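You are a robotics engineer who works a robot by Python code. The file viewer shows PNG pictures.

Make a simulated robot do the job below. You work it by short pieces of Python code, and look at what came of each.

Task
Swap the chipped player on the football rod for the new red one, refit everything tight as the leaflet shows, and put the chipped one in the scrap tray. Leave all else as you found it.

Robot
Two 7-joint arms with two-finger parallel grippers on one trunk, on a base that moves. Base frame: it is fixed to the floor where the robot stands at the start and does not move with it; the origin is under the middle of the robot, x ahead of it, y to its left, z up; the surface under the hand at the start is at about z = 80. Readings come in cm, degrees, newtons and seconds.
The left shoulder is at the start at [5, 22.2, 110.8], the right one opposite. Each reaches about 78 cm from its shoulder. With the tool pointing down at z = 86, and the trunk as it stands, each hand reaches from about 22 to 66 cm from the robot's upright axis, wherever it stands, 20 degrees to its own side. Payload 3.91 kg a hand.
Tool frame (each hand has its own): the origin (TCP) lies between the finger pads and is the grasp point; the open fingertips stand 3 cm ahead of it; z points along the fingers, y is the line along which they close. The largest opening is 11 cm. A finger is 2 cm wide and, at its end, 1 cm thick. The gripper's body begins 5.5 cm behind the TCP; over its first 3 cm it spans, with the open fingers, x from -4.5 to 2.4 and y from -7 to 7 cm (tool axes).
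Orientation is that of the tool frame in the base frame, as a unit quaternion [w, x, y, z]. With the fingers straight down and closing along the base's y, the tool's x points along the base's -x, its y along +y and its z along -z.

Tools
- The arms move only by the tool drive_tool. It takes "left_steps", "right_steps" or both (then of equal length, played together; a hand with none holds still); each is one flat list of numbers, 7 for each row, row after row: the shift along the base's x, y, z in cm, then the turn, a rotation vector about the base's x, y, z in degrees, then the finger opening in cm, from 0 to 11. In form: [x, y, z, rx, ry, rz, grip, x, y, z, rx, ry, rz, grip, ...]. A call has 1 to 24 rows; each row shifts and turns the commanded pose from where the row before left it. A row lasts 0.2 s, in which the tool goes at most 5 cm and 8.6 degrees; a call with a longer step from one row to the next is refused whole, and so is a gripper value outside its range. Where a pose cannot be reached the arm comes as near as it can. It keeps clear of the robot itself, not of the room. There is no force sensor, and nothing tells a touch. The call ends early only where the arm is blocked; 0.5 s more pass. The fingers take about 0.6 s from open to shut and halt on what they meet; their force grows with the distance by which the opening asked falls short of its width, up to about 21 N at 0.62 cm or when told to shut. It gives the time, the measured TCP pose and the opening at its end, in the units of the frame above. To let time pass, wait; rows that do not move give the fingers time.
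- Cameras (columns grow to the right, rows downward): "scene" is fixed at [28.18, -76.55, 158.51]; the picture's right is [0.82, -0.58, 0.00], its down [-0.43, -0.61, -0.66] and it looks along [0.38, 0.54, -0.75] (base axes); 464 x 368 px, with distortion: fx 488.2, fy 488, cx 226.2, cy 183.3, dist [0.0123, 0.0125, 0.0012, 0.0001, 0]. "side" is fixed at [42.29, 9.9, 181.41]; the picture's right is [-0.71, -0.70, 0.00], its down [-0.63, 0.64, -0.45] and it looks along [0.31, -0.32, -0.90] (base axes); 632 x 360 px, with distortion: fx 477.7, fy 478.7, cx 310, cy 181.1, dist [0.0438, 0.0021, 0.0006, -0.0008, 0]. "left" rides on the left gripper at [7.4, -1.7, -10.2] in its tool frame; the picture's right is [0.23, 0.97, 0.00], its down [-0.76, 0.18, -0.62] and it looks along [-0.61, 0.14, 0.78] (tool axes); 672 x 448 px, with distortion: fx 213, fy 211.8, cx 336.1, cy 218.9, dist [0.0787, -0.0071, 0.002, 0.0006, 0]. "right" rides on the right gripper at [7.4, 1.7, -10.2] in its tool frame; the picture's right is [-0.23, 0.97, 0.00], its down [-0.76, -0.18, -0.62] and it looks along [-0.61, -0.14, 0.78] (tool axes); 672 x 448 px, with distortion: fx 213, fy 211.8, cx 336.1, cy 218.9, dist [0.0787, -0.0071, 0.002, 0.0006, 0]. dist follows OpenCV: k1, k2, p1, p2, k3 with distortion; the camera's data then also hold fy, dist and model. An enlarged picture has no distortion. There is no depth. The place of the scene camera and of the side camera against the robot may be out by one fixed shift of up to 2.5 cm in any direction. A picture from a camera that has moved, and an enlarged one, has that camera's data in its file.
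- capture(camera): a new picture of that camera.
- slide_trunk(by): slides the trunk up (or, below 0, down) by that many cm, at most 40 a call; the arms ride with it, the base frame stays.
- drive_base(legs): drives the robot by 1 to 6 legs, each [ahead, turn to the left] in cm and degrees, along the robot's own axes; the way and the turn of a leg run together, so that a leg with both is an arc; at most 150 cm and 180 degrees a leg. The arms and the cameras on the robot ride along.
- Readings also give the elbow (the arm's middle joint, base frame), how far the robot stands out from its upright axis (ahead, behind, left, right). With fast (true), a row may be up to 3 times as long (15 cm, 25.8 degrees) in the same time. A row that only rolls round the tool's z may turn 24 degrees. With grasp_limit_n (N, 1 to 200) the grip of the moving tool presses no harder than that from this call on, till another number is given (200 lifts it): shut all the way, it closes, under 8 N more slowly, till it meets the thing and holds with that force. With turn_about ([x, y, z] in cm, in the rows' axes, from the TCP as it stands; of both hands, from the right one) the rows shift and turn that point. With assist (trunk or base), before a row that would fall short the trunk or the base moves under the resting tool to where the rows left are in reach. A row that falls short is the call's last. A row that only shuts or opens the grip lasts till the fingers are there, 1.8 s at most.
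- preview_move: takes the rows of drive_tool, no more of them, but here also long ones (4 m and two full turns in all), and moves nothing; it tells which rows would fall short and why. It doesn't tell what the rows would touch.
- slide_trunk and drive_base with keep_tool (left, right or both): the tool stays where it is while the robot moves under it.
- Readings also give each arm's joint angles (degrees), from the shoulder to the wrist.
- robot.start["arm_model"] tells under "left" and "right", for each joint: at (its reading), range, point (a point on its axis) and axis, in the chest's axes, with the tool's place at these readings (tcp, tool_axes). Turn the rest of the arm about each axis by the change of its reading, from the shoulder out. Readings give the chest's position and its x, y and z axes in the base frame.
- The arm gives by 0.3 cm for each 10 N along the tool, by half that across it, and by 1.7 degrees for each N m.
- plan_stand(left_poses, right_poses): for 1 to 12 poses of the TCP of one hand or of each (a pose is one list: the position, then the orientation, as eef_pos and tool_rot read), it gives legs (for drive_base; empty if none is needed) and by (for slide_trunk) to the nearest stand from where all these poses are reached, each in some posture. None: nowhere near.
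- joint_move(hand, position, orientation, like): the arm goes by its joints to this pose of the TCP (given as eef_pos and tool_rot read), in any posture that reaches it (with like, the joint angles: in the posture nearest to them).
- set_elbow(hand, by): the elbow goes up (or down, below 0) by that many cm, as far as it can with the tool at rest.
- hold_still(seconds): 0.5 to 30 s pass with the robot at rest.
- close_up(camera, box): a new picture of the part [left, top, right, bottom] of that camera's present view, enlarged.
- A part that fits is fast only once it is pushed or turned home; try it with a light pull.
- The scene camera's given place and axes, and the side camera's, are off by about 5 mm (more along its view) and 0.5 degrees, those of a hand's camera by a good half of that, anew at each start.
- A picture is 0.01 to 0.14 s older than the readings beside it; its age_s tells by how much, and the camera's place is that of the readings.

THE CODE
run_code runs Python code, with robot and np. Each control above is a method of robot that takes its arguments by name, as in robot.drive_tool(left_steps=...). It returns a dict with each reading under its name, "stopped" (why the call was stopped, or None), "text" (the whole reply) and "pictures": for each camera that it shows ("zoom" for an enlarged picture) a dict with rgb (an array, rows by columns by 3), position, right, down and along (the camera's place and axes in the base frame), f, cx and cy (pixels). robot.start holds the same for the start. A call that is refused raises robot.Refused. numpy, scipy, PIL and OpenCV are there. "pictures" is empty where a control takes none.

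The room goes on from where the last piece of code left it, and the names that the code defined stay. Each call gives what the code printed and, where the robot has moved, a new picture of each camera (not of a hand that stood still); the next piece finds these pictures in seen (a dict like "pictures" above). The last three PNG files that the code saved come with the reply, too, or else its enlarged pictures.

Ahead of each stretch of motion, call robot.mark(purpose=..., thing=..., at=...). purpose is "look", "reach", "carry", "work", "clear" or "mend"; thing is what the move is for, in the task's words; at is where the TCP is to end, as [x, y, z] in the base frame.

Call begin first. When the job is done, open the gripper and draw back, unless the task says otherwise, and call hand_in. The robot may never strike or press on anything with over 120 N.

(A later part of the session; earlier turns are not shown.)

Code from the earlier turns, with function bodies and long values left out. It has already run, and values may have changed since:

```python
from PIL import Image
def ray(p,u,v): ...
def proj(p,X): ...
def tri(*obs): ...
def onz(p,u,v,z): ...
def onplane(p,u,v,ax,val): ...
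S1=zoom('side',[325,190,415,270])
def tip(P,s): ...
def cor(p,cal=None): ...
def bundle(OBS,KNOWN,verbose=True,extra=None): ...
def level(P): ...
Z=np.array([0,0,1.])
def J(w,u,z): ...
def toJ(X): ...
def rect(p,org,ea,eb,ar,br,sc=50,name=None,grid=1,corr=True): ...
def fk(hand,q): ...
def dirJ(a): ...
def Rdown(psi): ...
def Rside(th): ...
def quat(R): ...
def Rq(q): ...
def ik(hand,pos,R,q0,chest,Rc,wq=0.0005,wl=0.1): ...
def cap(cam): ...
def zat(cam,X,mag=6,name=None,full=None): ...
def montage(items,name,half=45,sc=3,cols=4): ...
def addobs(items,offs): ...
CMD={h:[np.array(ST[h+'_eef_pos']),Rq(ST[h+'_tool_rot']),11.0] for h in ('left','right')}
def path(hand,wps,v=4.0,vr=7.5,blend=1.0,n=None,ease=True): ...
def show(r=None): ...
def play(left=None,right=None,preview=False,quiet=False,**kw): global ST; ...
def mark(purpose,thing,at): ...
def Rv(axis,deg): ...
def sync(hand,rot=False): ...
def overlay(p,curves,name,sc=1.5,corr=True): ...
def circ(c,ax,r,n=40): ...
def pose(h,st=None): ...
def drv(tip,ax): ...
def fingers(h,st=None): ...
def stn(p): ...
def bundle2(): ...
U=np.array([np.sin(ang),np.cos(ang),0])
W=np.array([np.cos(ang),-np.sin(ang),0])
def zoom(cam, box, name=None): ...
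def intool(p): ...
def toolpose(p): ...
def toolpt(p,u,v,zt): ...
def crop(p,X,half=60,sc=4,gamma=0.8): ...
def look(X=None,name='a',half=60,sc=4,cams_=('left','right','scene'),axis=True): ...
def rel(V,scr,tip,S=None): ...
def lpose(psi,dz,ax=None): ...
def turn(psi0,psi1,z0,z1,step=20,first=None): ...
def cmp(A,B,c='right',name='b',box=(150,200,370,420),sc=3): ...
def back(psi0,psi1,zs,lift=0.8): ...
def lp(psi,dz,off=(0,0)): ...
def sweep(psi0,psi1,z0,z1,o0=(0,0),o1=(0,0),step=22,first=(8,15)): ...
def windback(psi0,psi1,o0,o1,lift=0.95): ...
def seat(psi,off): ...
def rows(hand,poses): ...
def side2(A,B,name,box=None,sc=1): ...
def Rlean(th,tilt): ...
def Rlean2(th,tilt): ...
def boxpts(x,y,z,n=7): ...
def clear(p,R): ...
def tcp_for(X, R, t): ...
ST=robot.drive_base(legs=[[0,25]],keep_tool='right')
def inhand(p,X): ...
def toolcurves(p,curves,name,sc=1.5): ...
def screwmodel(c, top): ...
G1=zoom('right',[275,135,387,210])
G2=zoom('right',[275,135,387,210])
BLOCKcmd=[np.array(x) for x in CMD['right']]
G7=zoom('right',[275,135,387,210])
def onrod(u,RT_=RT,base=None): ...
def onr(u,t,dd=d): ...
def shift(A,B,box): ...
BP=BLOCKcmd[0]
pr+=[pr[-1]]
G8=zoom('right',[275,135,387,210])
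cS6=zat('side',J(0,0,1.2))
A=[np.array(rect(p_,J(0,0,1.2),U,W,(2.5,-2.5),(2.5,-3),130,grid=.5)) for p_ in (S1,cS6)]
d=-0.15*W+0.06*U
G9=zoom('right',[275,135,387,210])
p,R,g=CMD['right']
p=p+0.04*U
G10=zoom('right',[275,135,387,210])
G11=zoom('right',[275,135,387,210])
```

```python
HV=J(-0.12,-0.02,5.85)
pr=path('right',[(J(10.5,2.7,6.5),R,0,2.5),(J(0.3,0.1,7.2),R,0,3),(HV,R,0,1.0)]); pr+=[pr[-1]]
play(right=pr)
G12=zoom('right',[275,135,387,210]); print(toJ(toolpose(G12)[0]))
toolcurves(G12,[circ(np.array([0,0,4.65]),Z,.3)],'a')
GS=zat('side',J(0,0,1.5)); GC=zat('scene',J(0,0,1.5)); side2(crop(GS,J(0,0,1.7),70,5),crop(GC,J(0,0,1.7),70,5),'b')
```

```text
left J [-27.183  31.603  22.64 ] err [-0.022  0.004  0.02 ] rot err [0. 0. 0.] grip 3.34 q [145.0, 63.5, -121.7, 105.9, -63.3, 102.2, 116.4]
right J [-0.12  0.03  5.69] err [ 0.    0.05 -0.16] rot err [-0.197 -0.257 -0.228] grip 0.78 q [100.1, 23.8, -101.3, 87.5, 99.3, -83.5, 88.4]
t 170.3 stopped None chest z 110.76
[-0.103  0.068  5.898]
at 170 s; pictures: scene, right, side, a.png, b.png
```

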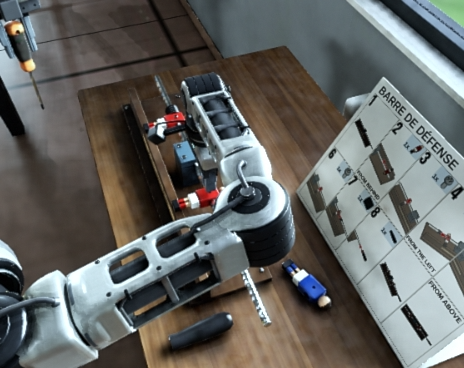

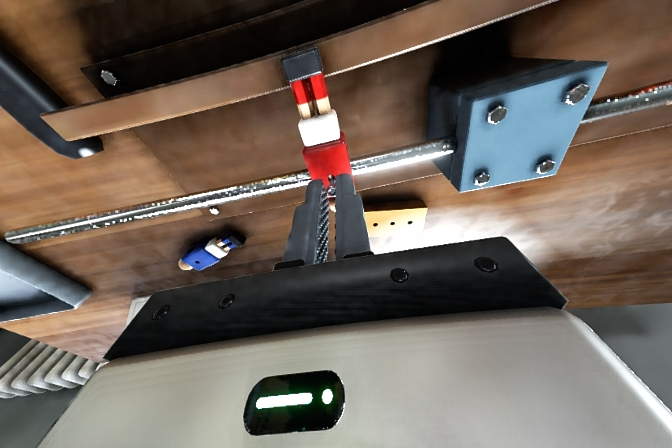

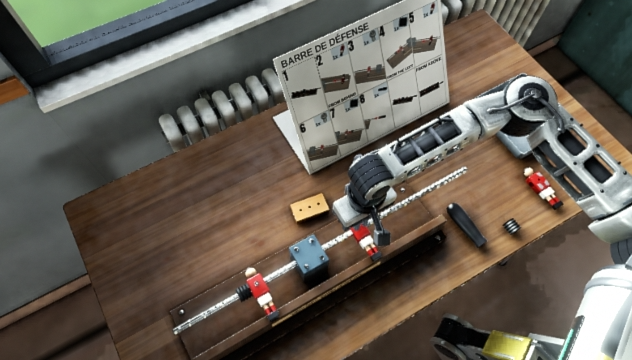

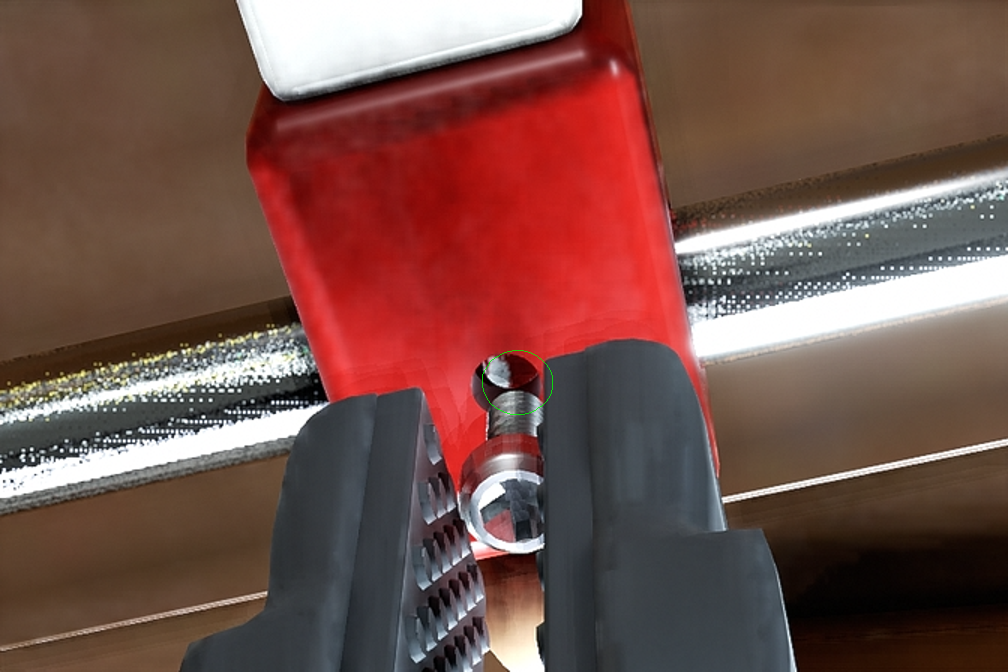

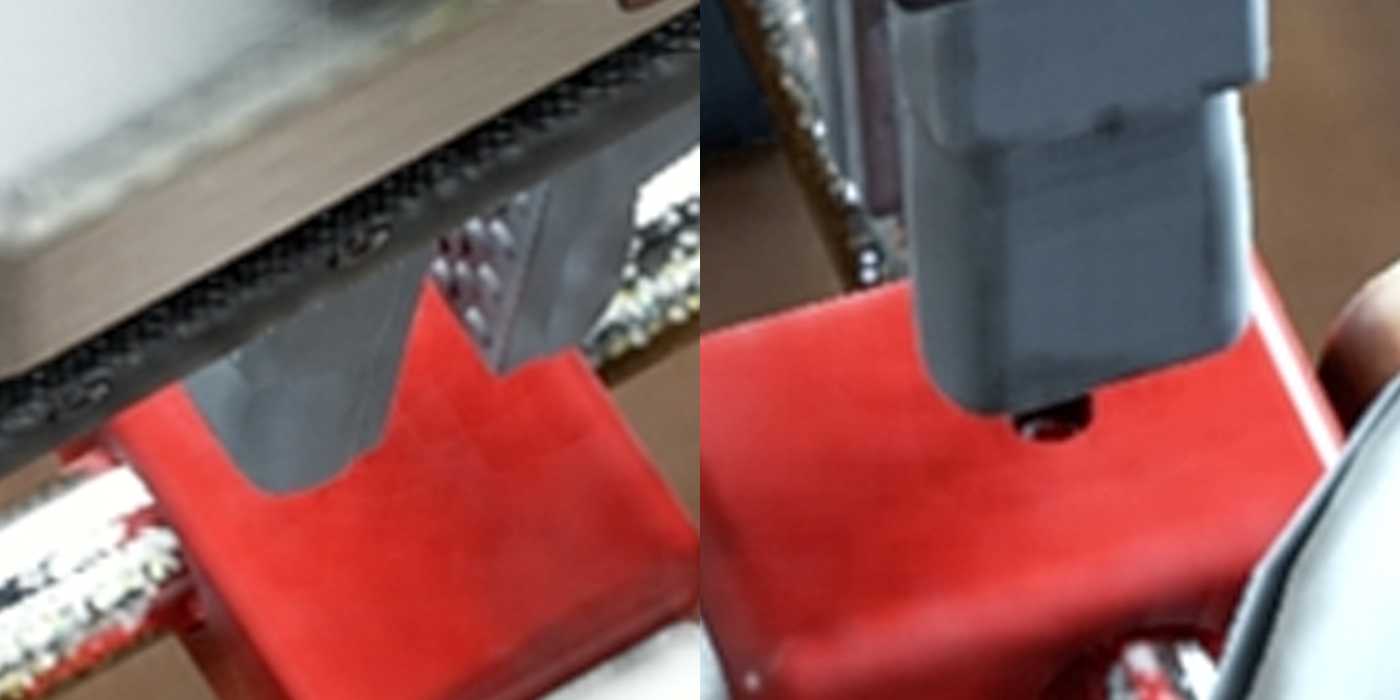

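```python
print(toolpt(G12,507/1.5,386/1.5,4.6),toolpt(G12,516/1.5,416/1.5,4.02),toolpt(G12,511/1.5,512/1.5,2.6))
p,R,g=CMD['right']; d=0.04*W-0.05*U
play(right=[(p+d-0.25*Z,R,0),(p+d-0.5*Z,R,0),(p+d-0.7*Z,R,0)])
G13=zoom('right',[275,135,387,210]); side2(G12,G13,'a',(220,170,580,420),2); print(toJ(toolpose(G13)[0]))
```

```text
[ 0.016 -0.086  4.6  ] [ 0.027 -0.     4.02 ] [-0.017 -0.039  2.6  ]
left J [-27.226  31.457  22.71 ] err [-0.065 -0.142  0.09 ] rot err [ 0.099 -0.058 -0.   ] grip 3.34 q [145.0, 63.5, -121.7, 105.9, -63.3, 102.2, 116.5]
right J [0.009 0.013 5.32 ] err [0.089 0.083 0.17 ] rot err [-0.054 -0.469 -0.228] grip 0.78 q [99.7, 23.9, -101.4, 87.3, 98.9, -83.2, 88.3]
t 171.0 stopped None chest z 110.77
[0.036 0.042 5.404]
at 171 s; pictures: scene, right, side, a.png
```

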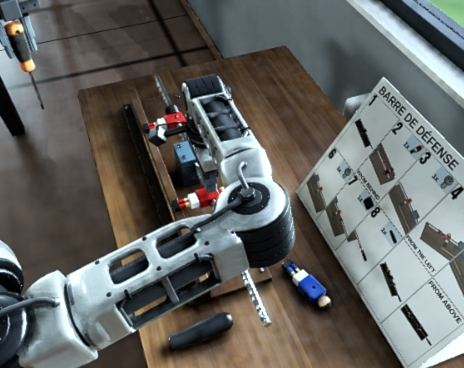

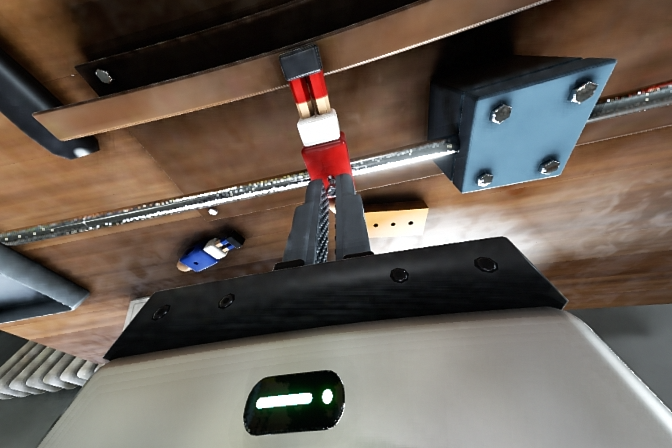

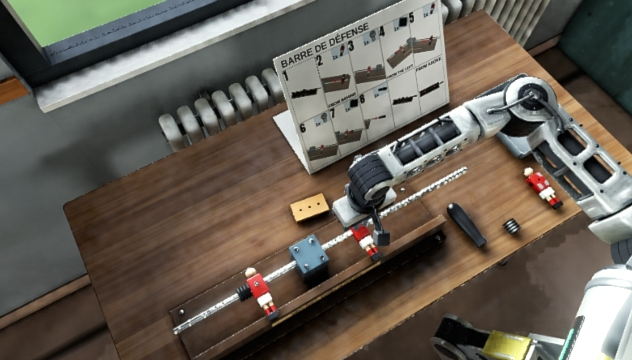

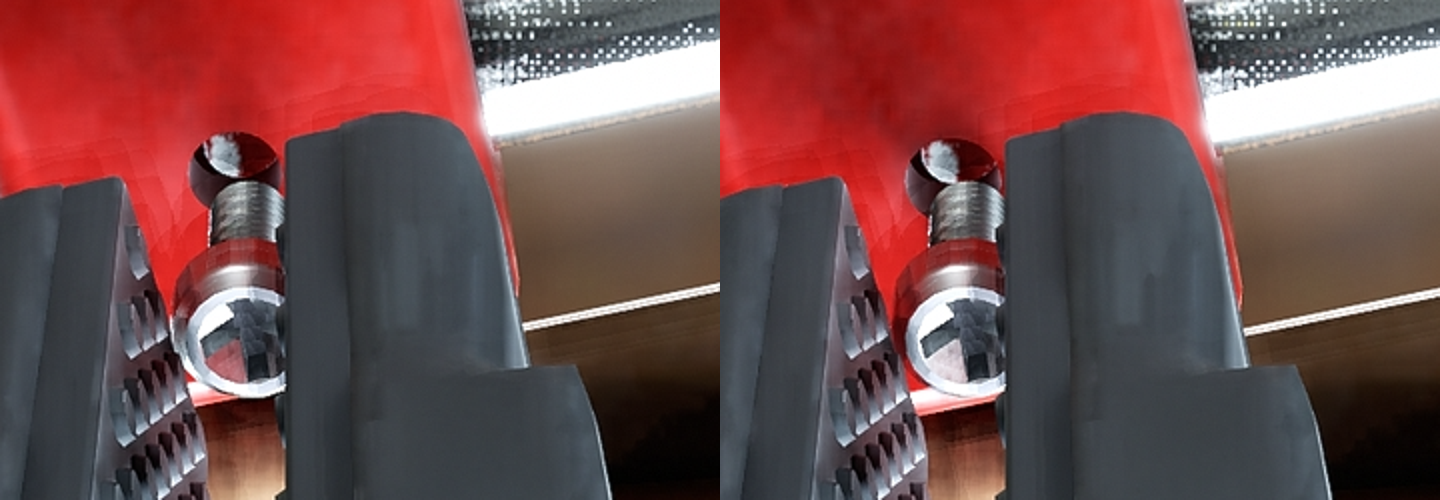

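```python
G14=zoom('right',[275,135,387,210]); side2(G13,G14,'a',(220,170,580,420),2); print(toJ(toolpose(G14)[0]))
print(toolpt(G13,336.5,261.5,4.15))
def torso_z(p_,pts):  # depth from the torso's known width
    for z in (3.9,4.0,4.1,4.2,4.3): print(z,[toolpt(p_,u,v,z).round(2) for u,v in pts])
GC=zat('scene',J(0,0,1.5)); GS=zat('side',J(0,0,1.5))
a=overlay(crop(GC,J(0,0,1.7),70,5),fingers('right')+[circ(J(0,0,1.2),Z,.3)],'b',sc=1); b=overlay(crop(GS,J(0,0,1.7),70,5),fingers('right')+[circ(J(0,0,1.2),Z,.3)],'b',sc=1)
Image.fromarray(np.hstack([np.array(a),np.array(b)])).save('b.png')
```

```text
[0.036 0.042 5.404]
[ 0.192 -0.055  4.15 ]
at 171 s; pictures: a.png, b.png
```

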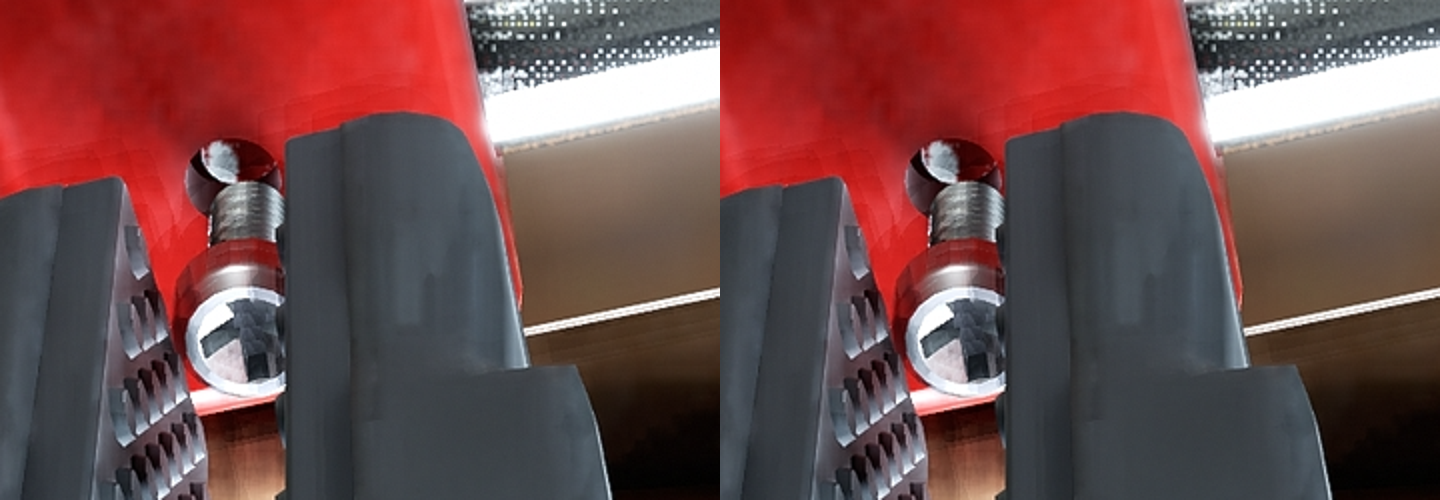

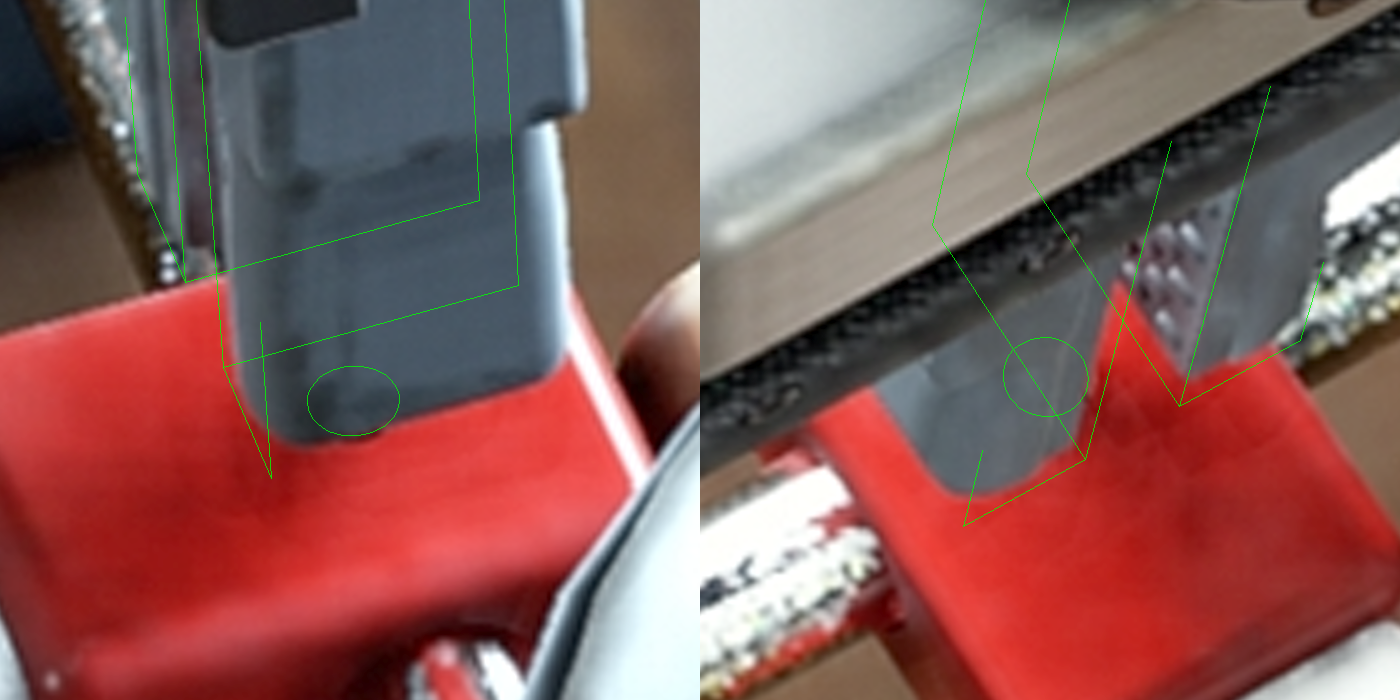

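```python
p,R,g=CMD['right']; d=-0.12*W-0.05*U
play(right=[(p+0.2*Z+0.3*d,R,0),(p+0.2*Z+d,R,0),(p+0.2*Z+d,R,0)])
G15=zoom('right',[275,135,387,210]); side2(G14,G15,'a',(220,170,580,420),2); print(toJ(toolpose(G15)[0]))
GC2=zat('scene',J(0,0,1.5)); side2(crop(GC,J(0,0,1.7),70,5),crop(GC2,J(0,0,1.7),70,5),'b')
```

```text
left J [-27.2    31.474  22.67 ] err [-0.039 -0.124  0.05 ] rot err [0. 0. 0.] grip 3.34 q [145.0, 63.5, -121.7, 105.9, -63.3, 102.2, 116.4]
right J [-0.206 -0.034  5.31 ] err [-0.006  0.086 -0.04 ] rot err [-0.212 -0.144 -0.228] grip 0.78 q [99.6, 24.0, -101.4, 87.8, 98.8, -83.1, 88.6]
t 171.7 stopped None chest z 110.75
[-0.116  0.01   5.394]
at 172 s; pictures: scene, side, a.png, b.png
```

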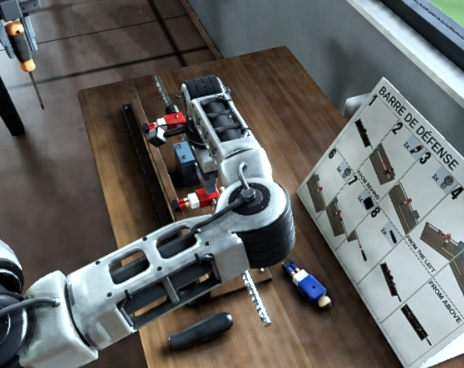

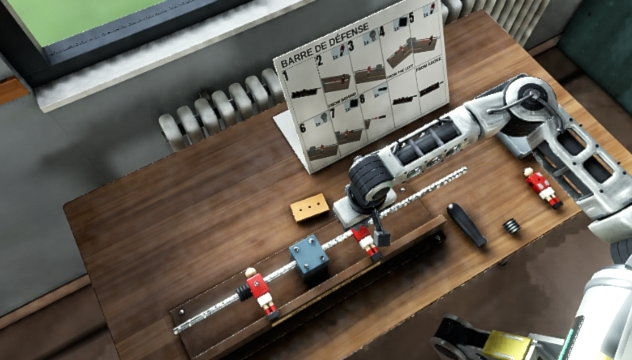

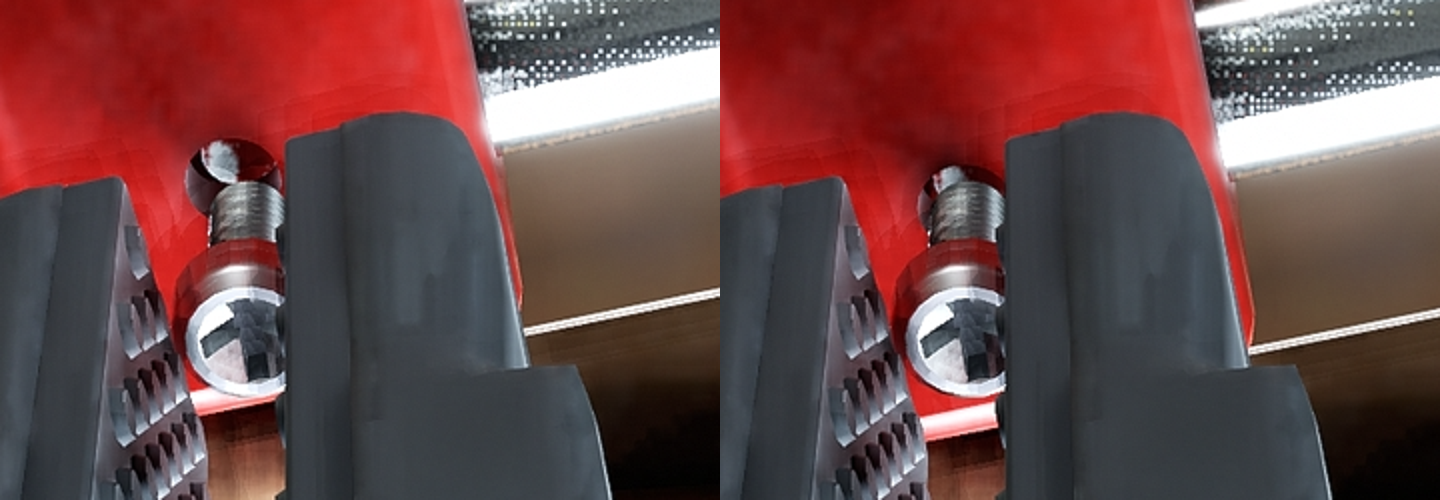

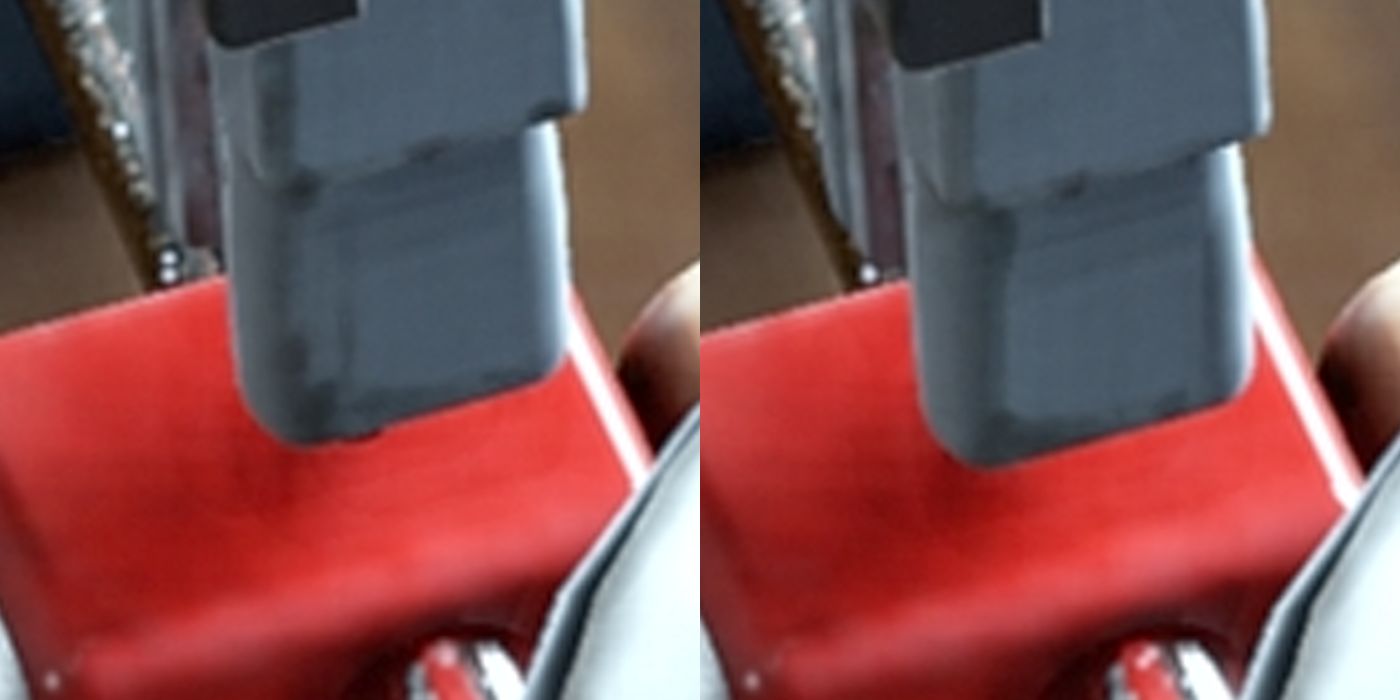

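```python
p,R,g=CMD['right']
play(right=[(p-0.15*Z,R,0),(p-0.35*Z,R,0),(p-0.55*Z,R,0),(p-0.72*Z,R,0),(p-0.72*Z,R,0)])
G16=zoom('right',[275,135,387,210]); side2(G2,G16,'a',(120,70,580,420),1.5); print(toJ(toolpose(G16)[0]))
GC3=zat('scene',J(0,0,1.5)); side2(crop(GC2,J(0,0,1.7),70,5),crop(GC3,J(0,0,1.7),70,5),'b')
```

```text
left J [-27.216  31.459  22.71 ] err [-0.056 -0.139  0.09 ] rot err [0. 0. 0.] grip 3.34 q [145.0, 63.5, -121.7, 105.9, -63.3, 102.2, 116.5]
right J [-0.062 -0.068  4.69 ] err [0.138 0.052 0.06 ] rot err [-0.099 -0.129 -0.228] grip 0.78 q [98.8, 23.9, -101.7, 87.7, 98.2, -82.4, 88.7]
t 172.8 stopped None chest z 110.77
[-0.184  0.051  4.736]
at 173 s; pictures: scene, right, side, a.png, b.png
```

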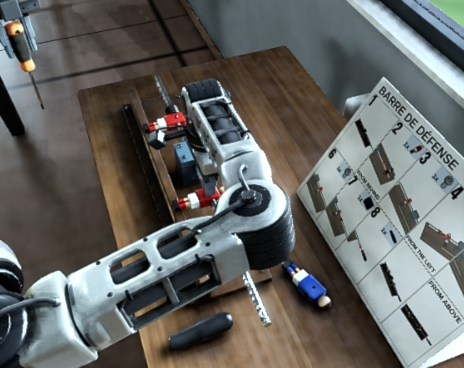

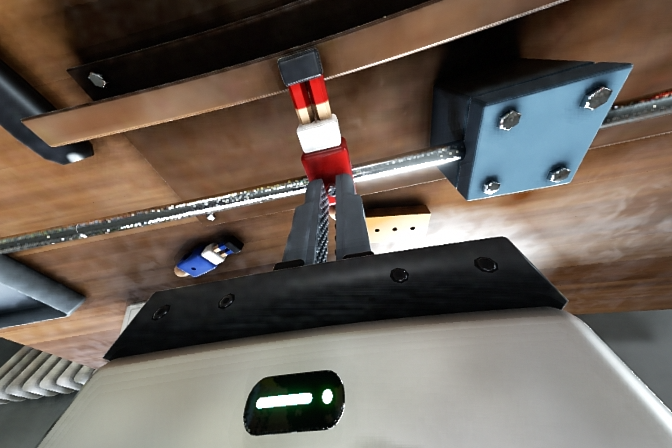

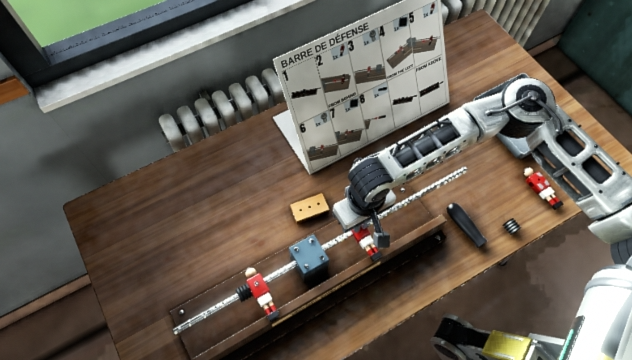

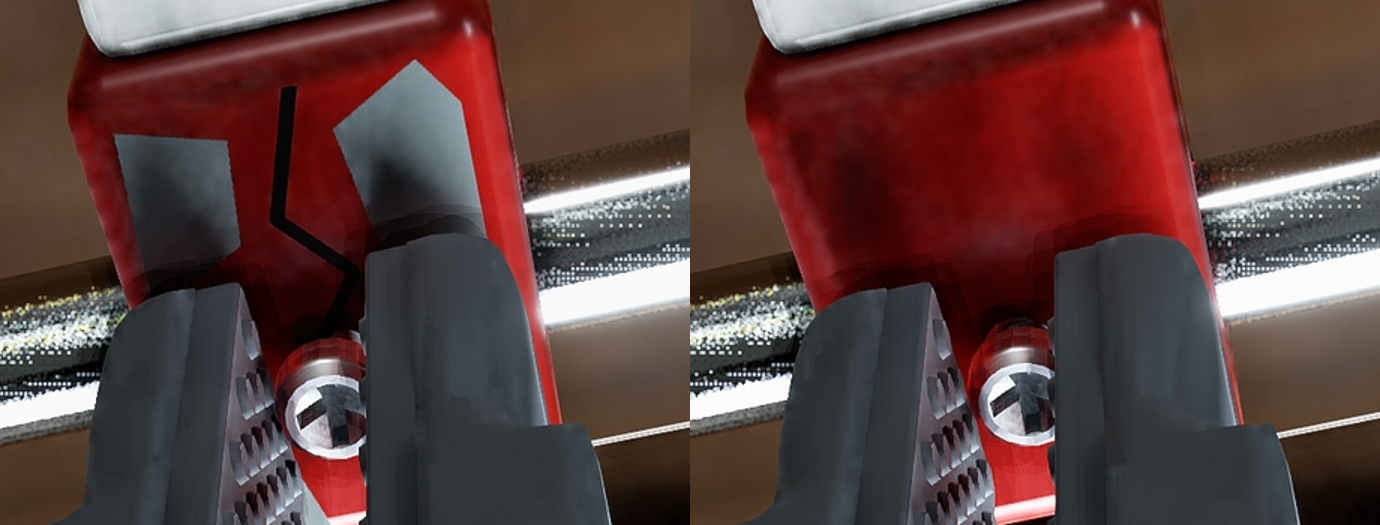

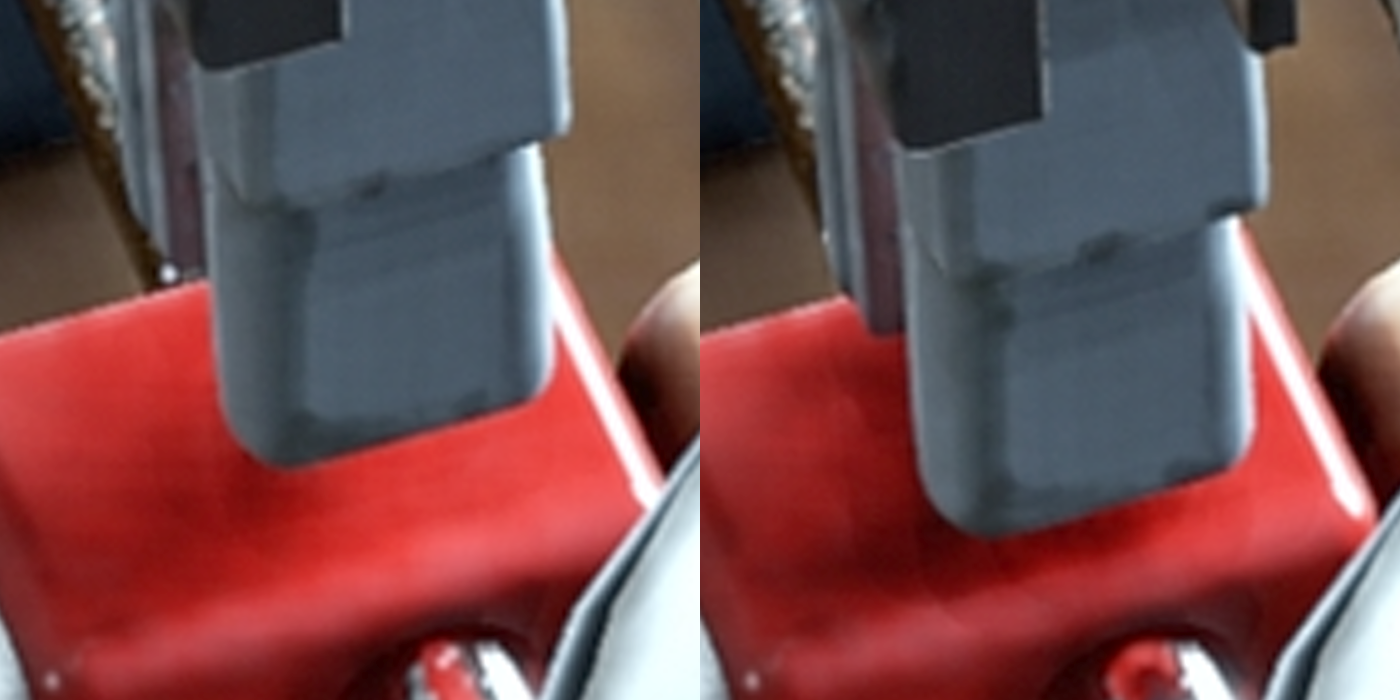

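```python
p,R,g=CMD['right']; p=p-0.1*Z-0.04*U
mark('clear','screw',p+3*Z)
play(right=[(p,R,0),(p,R,0),(p,R,1.1),(p,R,2.2)])
G17=zoom('right',[275,135,387,210]); side2(G1,G17,'a',(120,70,580,420),1.5); print(toJ(toolpose(G17)[0]))
GS=zat('side',J(0,0,2)); overlay(crop(GS,J(0,0,1.7),80,5),[circ(J(0,0,1.9),Z,.33)],'b',sc=1);
```

```text
left J [-27.2    31.474  22.69 ] err [-0.039 -0.124  0.07 ] rot err [0. 0. 0.] grip 3.34 q [145.0, 63.5, -121.7, 105.9, -63.3, 102.2, 116.4]
right J [-0.134 -0.222  4.39 ] err [ 0.066 -0.062 -0.14 ] rot err [ 0.045 -0.341 -0.114] grip 2.24 q [98.7, 24.2, -101.7, 88.1, 98.0, -82.2, 88.8]
t 173.9 stopped None chest z 110.76
[-0.106 -0.254  4.452]
at 174 s; pictures: scene, right, side, a.png, b.png
```

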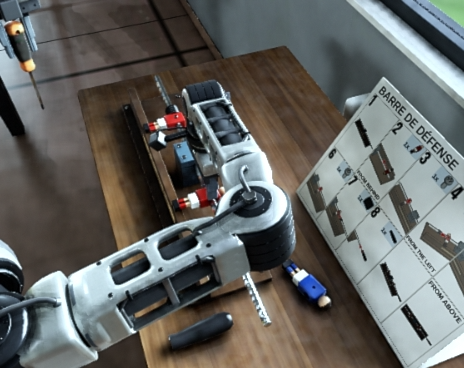

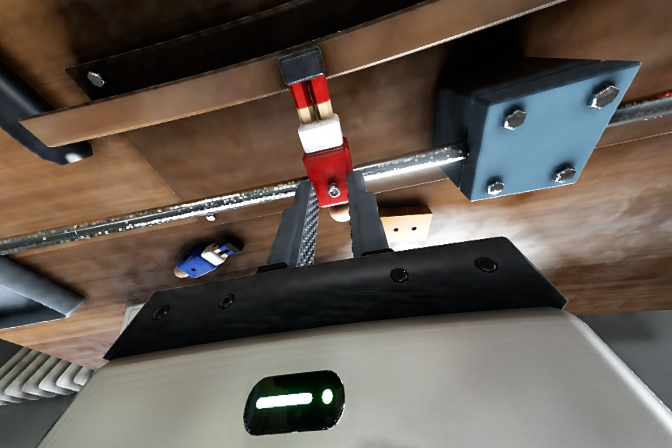

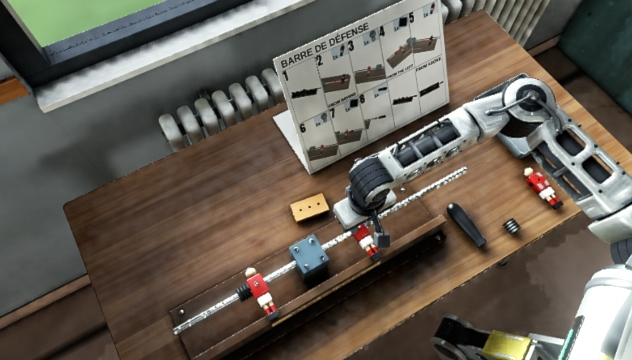

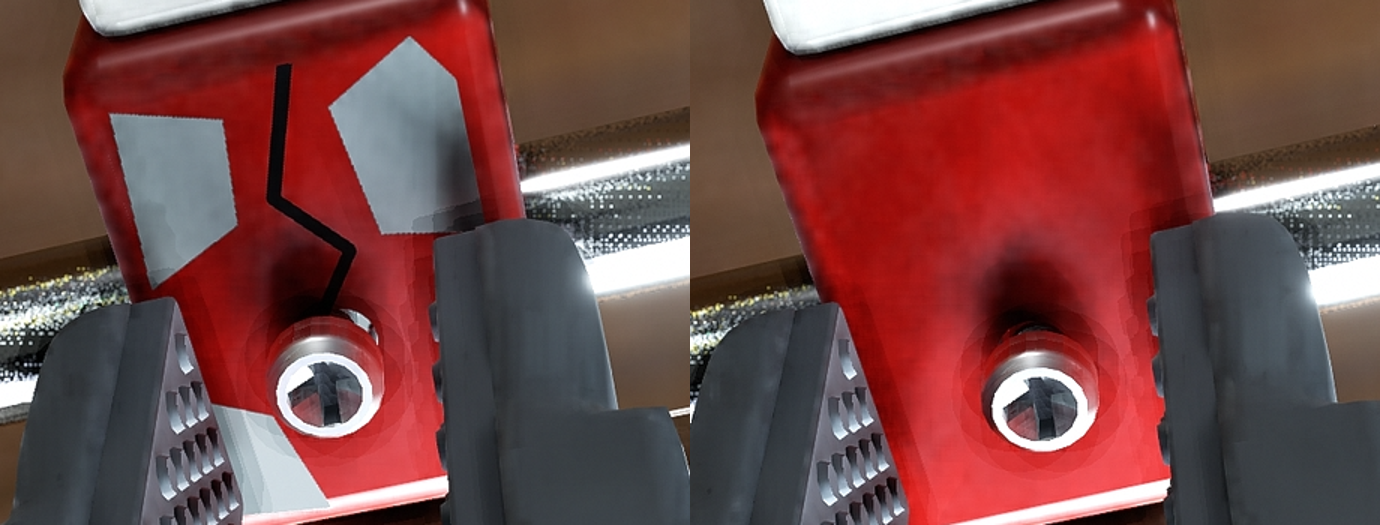

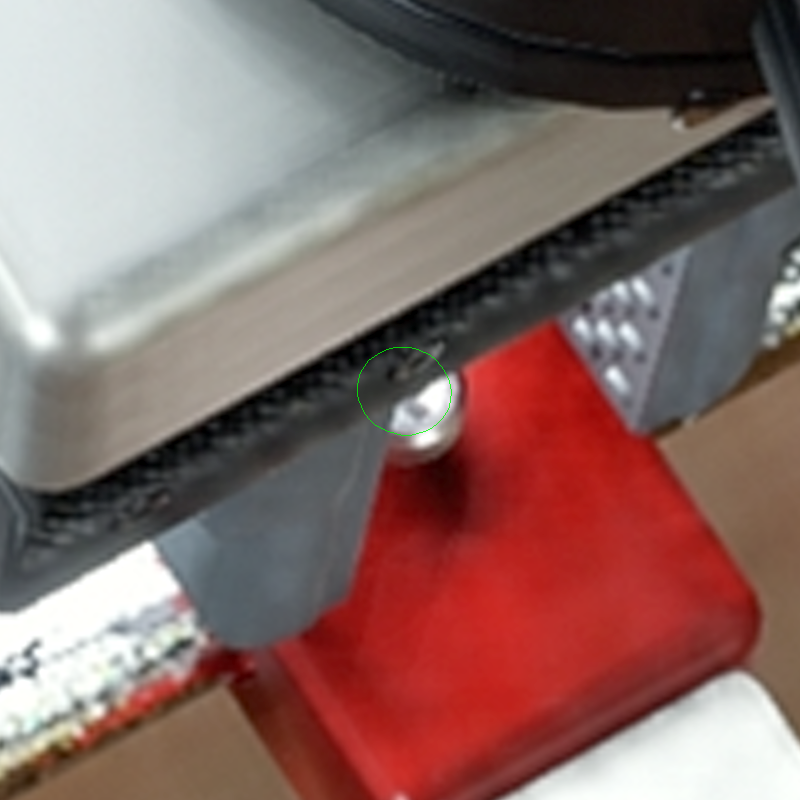

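```python
p,R,g=CMD['right']
mark('clear','screw',p+5.5*Z)
play(right=path('right',[(p+5.5*Z,R,4,2)]),quiet=True)
mark('carry','screwdriver',J(0,0,20))
ST=robot.drive_base(legs=[[0,-25]]); print(ST['robot x, y, heading'])
sync('left',True); sync('right',True); show()
pr=path('right',[(J(-9,-15,9),Rside(57),7)])
play(right=pr,preview=True)
GS=zat('side',J(0,0,2)); GC=zat('scene',J(0,0,2))
a=overlay(crop(GC,J(0,0,1.7),60,6),[circ(J(0,0,1.9),Z,.33)],'b',sc=1); b=overlay(crop(GS,J(0,0,1.7),60,6),[circ(J(0,0,1.9),Z,.33)],'b',sc=1)
Image.fromarray(np.hstack([np.array(a),np.array(b)])).save('b.png')
```

```text
[12.9, -23.44, -14.0]
left J [-9.757 18.874 22.68 ] err [0. 0. 0.] rot err [0. 0. 0.] grip 3.34 q [144.8, 63.7, -121.7, 106.1, -63.4, 102.0, 116.5]
right J [  1.3   -21.024   9.97 ] err [0. 0. 0.] rot err [0. 0. 0.] grip 4.02 q [103.7, 23.9, -98.7, 86.7, 102.3, -87.7, 87.8]
t 177.0 stopped None chest z 110.96
18 rows: every row is in reach
at 177 s; pictures: scene, right, left, side, b.png
```

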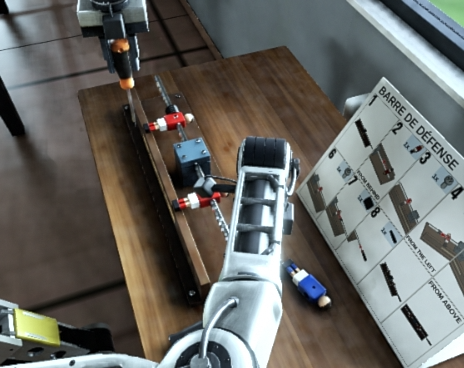

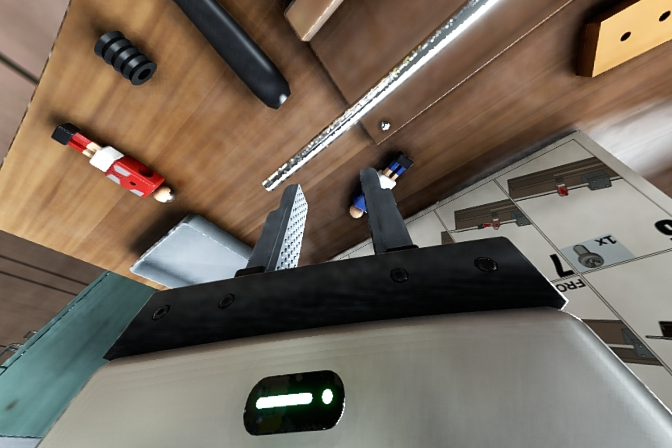

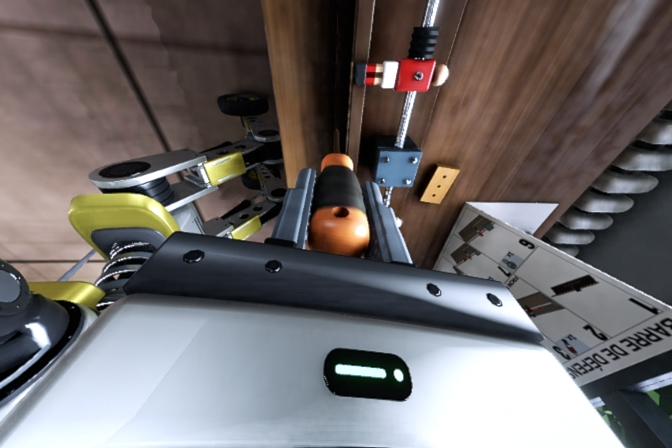

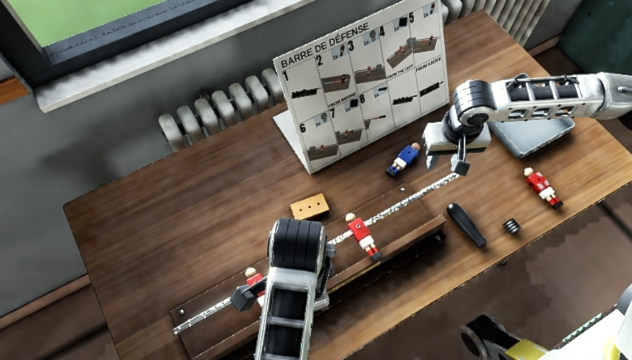

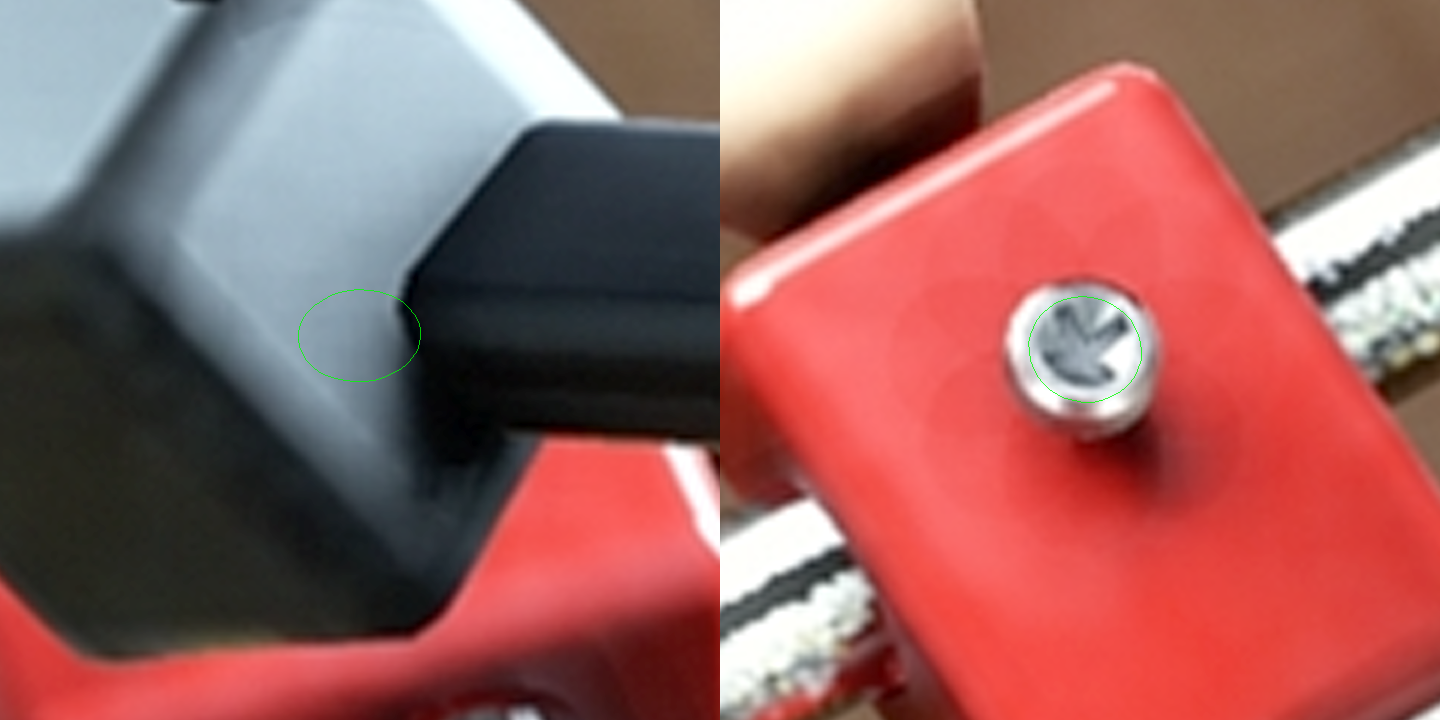

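```python
TIP=np.array([-0.08,-0.03,17.2]); AX0=J(0,-0.08,0)
mark('carry','screwdriver',lp(439,2.8)[0])
pl=path('left',[(lp(439,4.8)[0],Rdown(439),0,2.2),(lp(439,2.7)[0],Rdown(439),0,0.8)]); pl=[tuple(CMD['left'])]*3+pl+[pl[-1]]
play(left=pl,right=pr)
V=look(J(0,0,2.1))
```

```text
left J [-0.02   0.006 19.85 ] err [-0.064  0.013 -0.05 ] rot err [ 0.     0.    -0.184] grip 3.34 q [128.1, 26.8, -116.4, 86.0, -56.1, 86.6, 128.0]
right J [ -8.959 -15.148   9.13 ] err [ 0.041 -0.148  0.13 ] rot err [ 0.    -0.     0.158] grip 6.98 q [7.7, 35.8, -34.2, 134.0, 44.3, -24.1, 173.6]
t 181.2 stopped None chest z 110.85
at 181 s; pictures: scene, right, left, side, a.png
```

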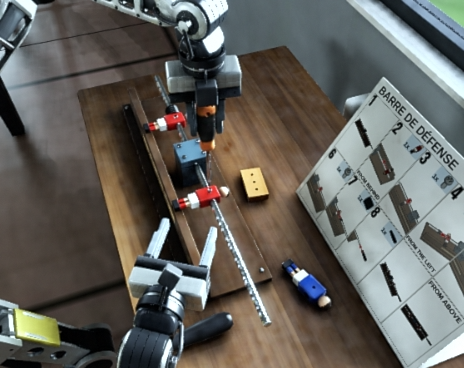

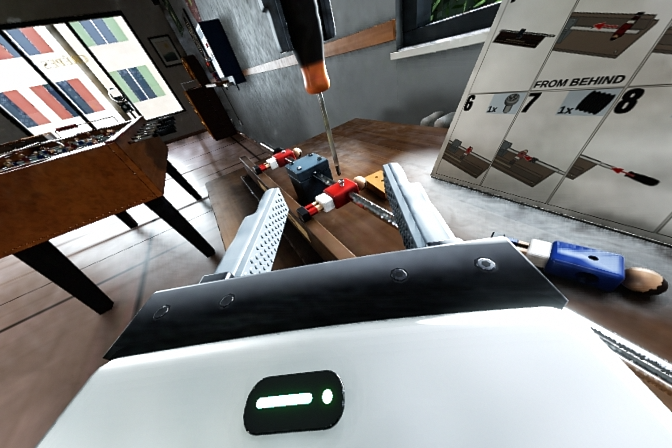

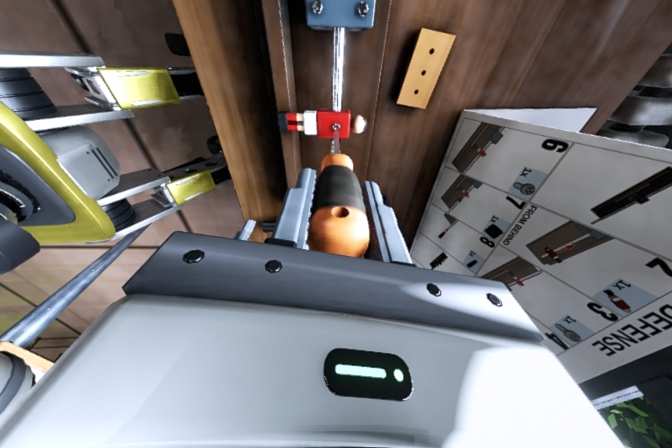

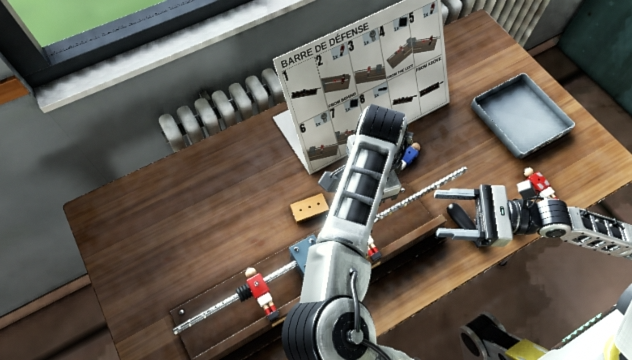

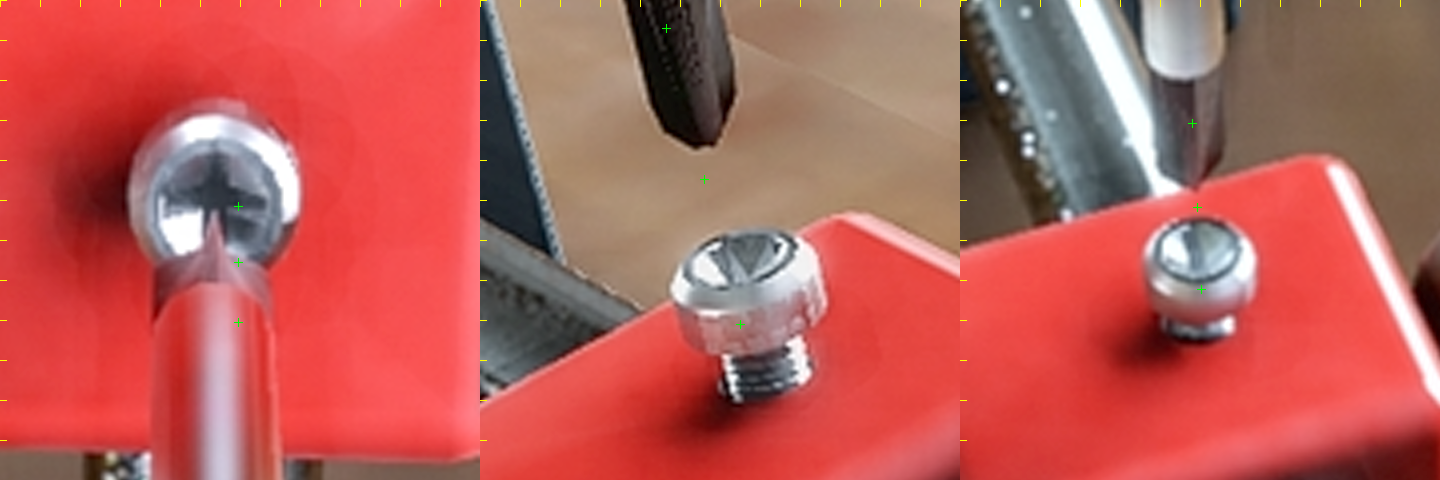

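```python
X,e=rel(V,{'left':(216,198),'right':(260,260),'scene':(239,248)},{'left':(212,None),'right':(225,146),'scene':(231,182)},J(0,0,1.98)); print(X,e)
off=(-X[0],-X[1]); zc=2.7-X[2]   # command minus true tip height
mark('work','screw',lp(439,1.5)[0])
play(left=[lp(439,2.45+zc,off),lp(439,2.2+zc,off),lp(439,2.05+zc,off)])
V=look(J(0,0,1.9))
```

```text
[-0.026  0.032  2.757] [-0. -0.  0.  0. -0.]
left J [-0.044  0.02  19.03 ] err [-0.115  0.059 -0.163] rot err [ 0.     0.    -0.184] grip 3.34 q [127.5, 27.0, -116.7, 86.7, -56.6, 85.6, 128.3]
right J [ -8.948 -15.114   9.12 ] err [ 0.052 -0.114  0.12 ] rot err [ 0.    -0.     0.158] grip 6.98 q [7.8, 35.8, -34.4, 133.9, 44.4, -24.0, 173.6]
t 182.1 stopped None chest z 110.85
at 182 s; pictures: scene, right, left, side, a.png
```

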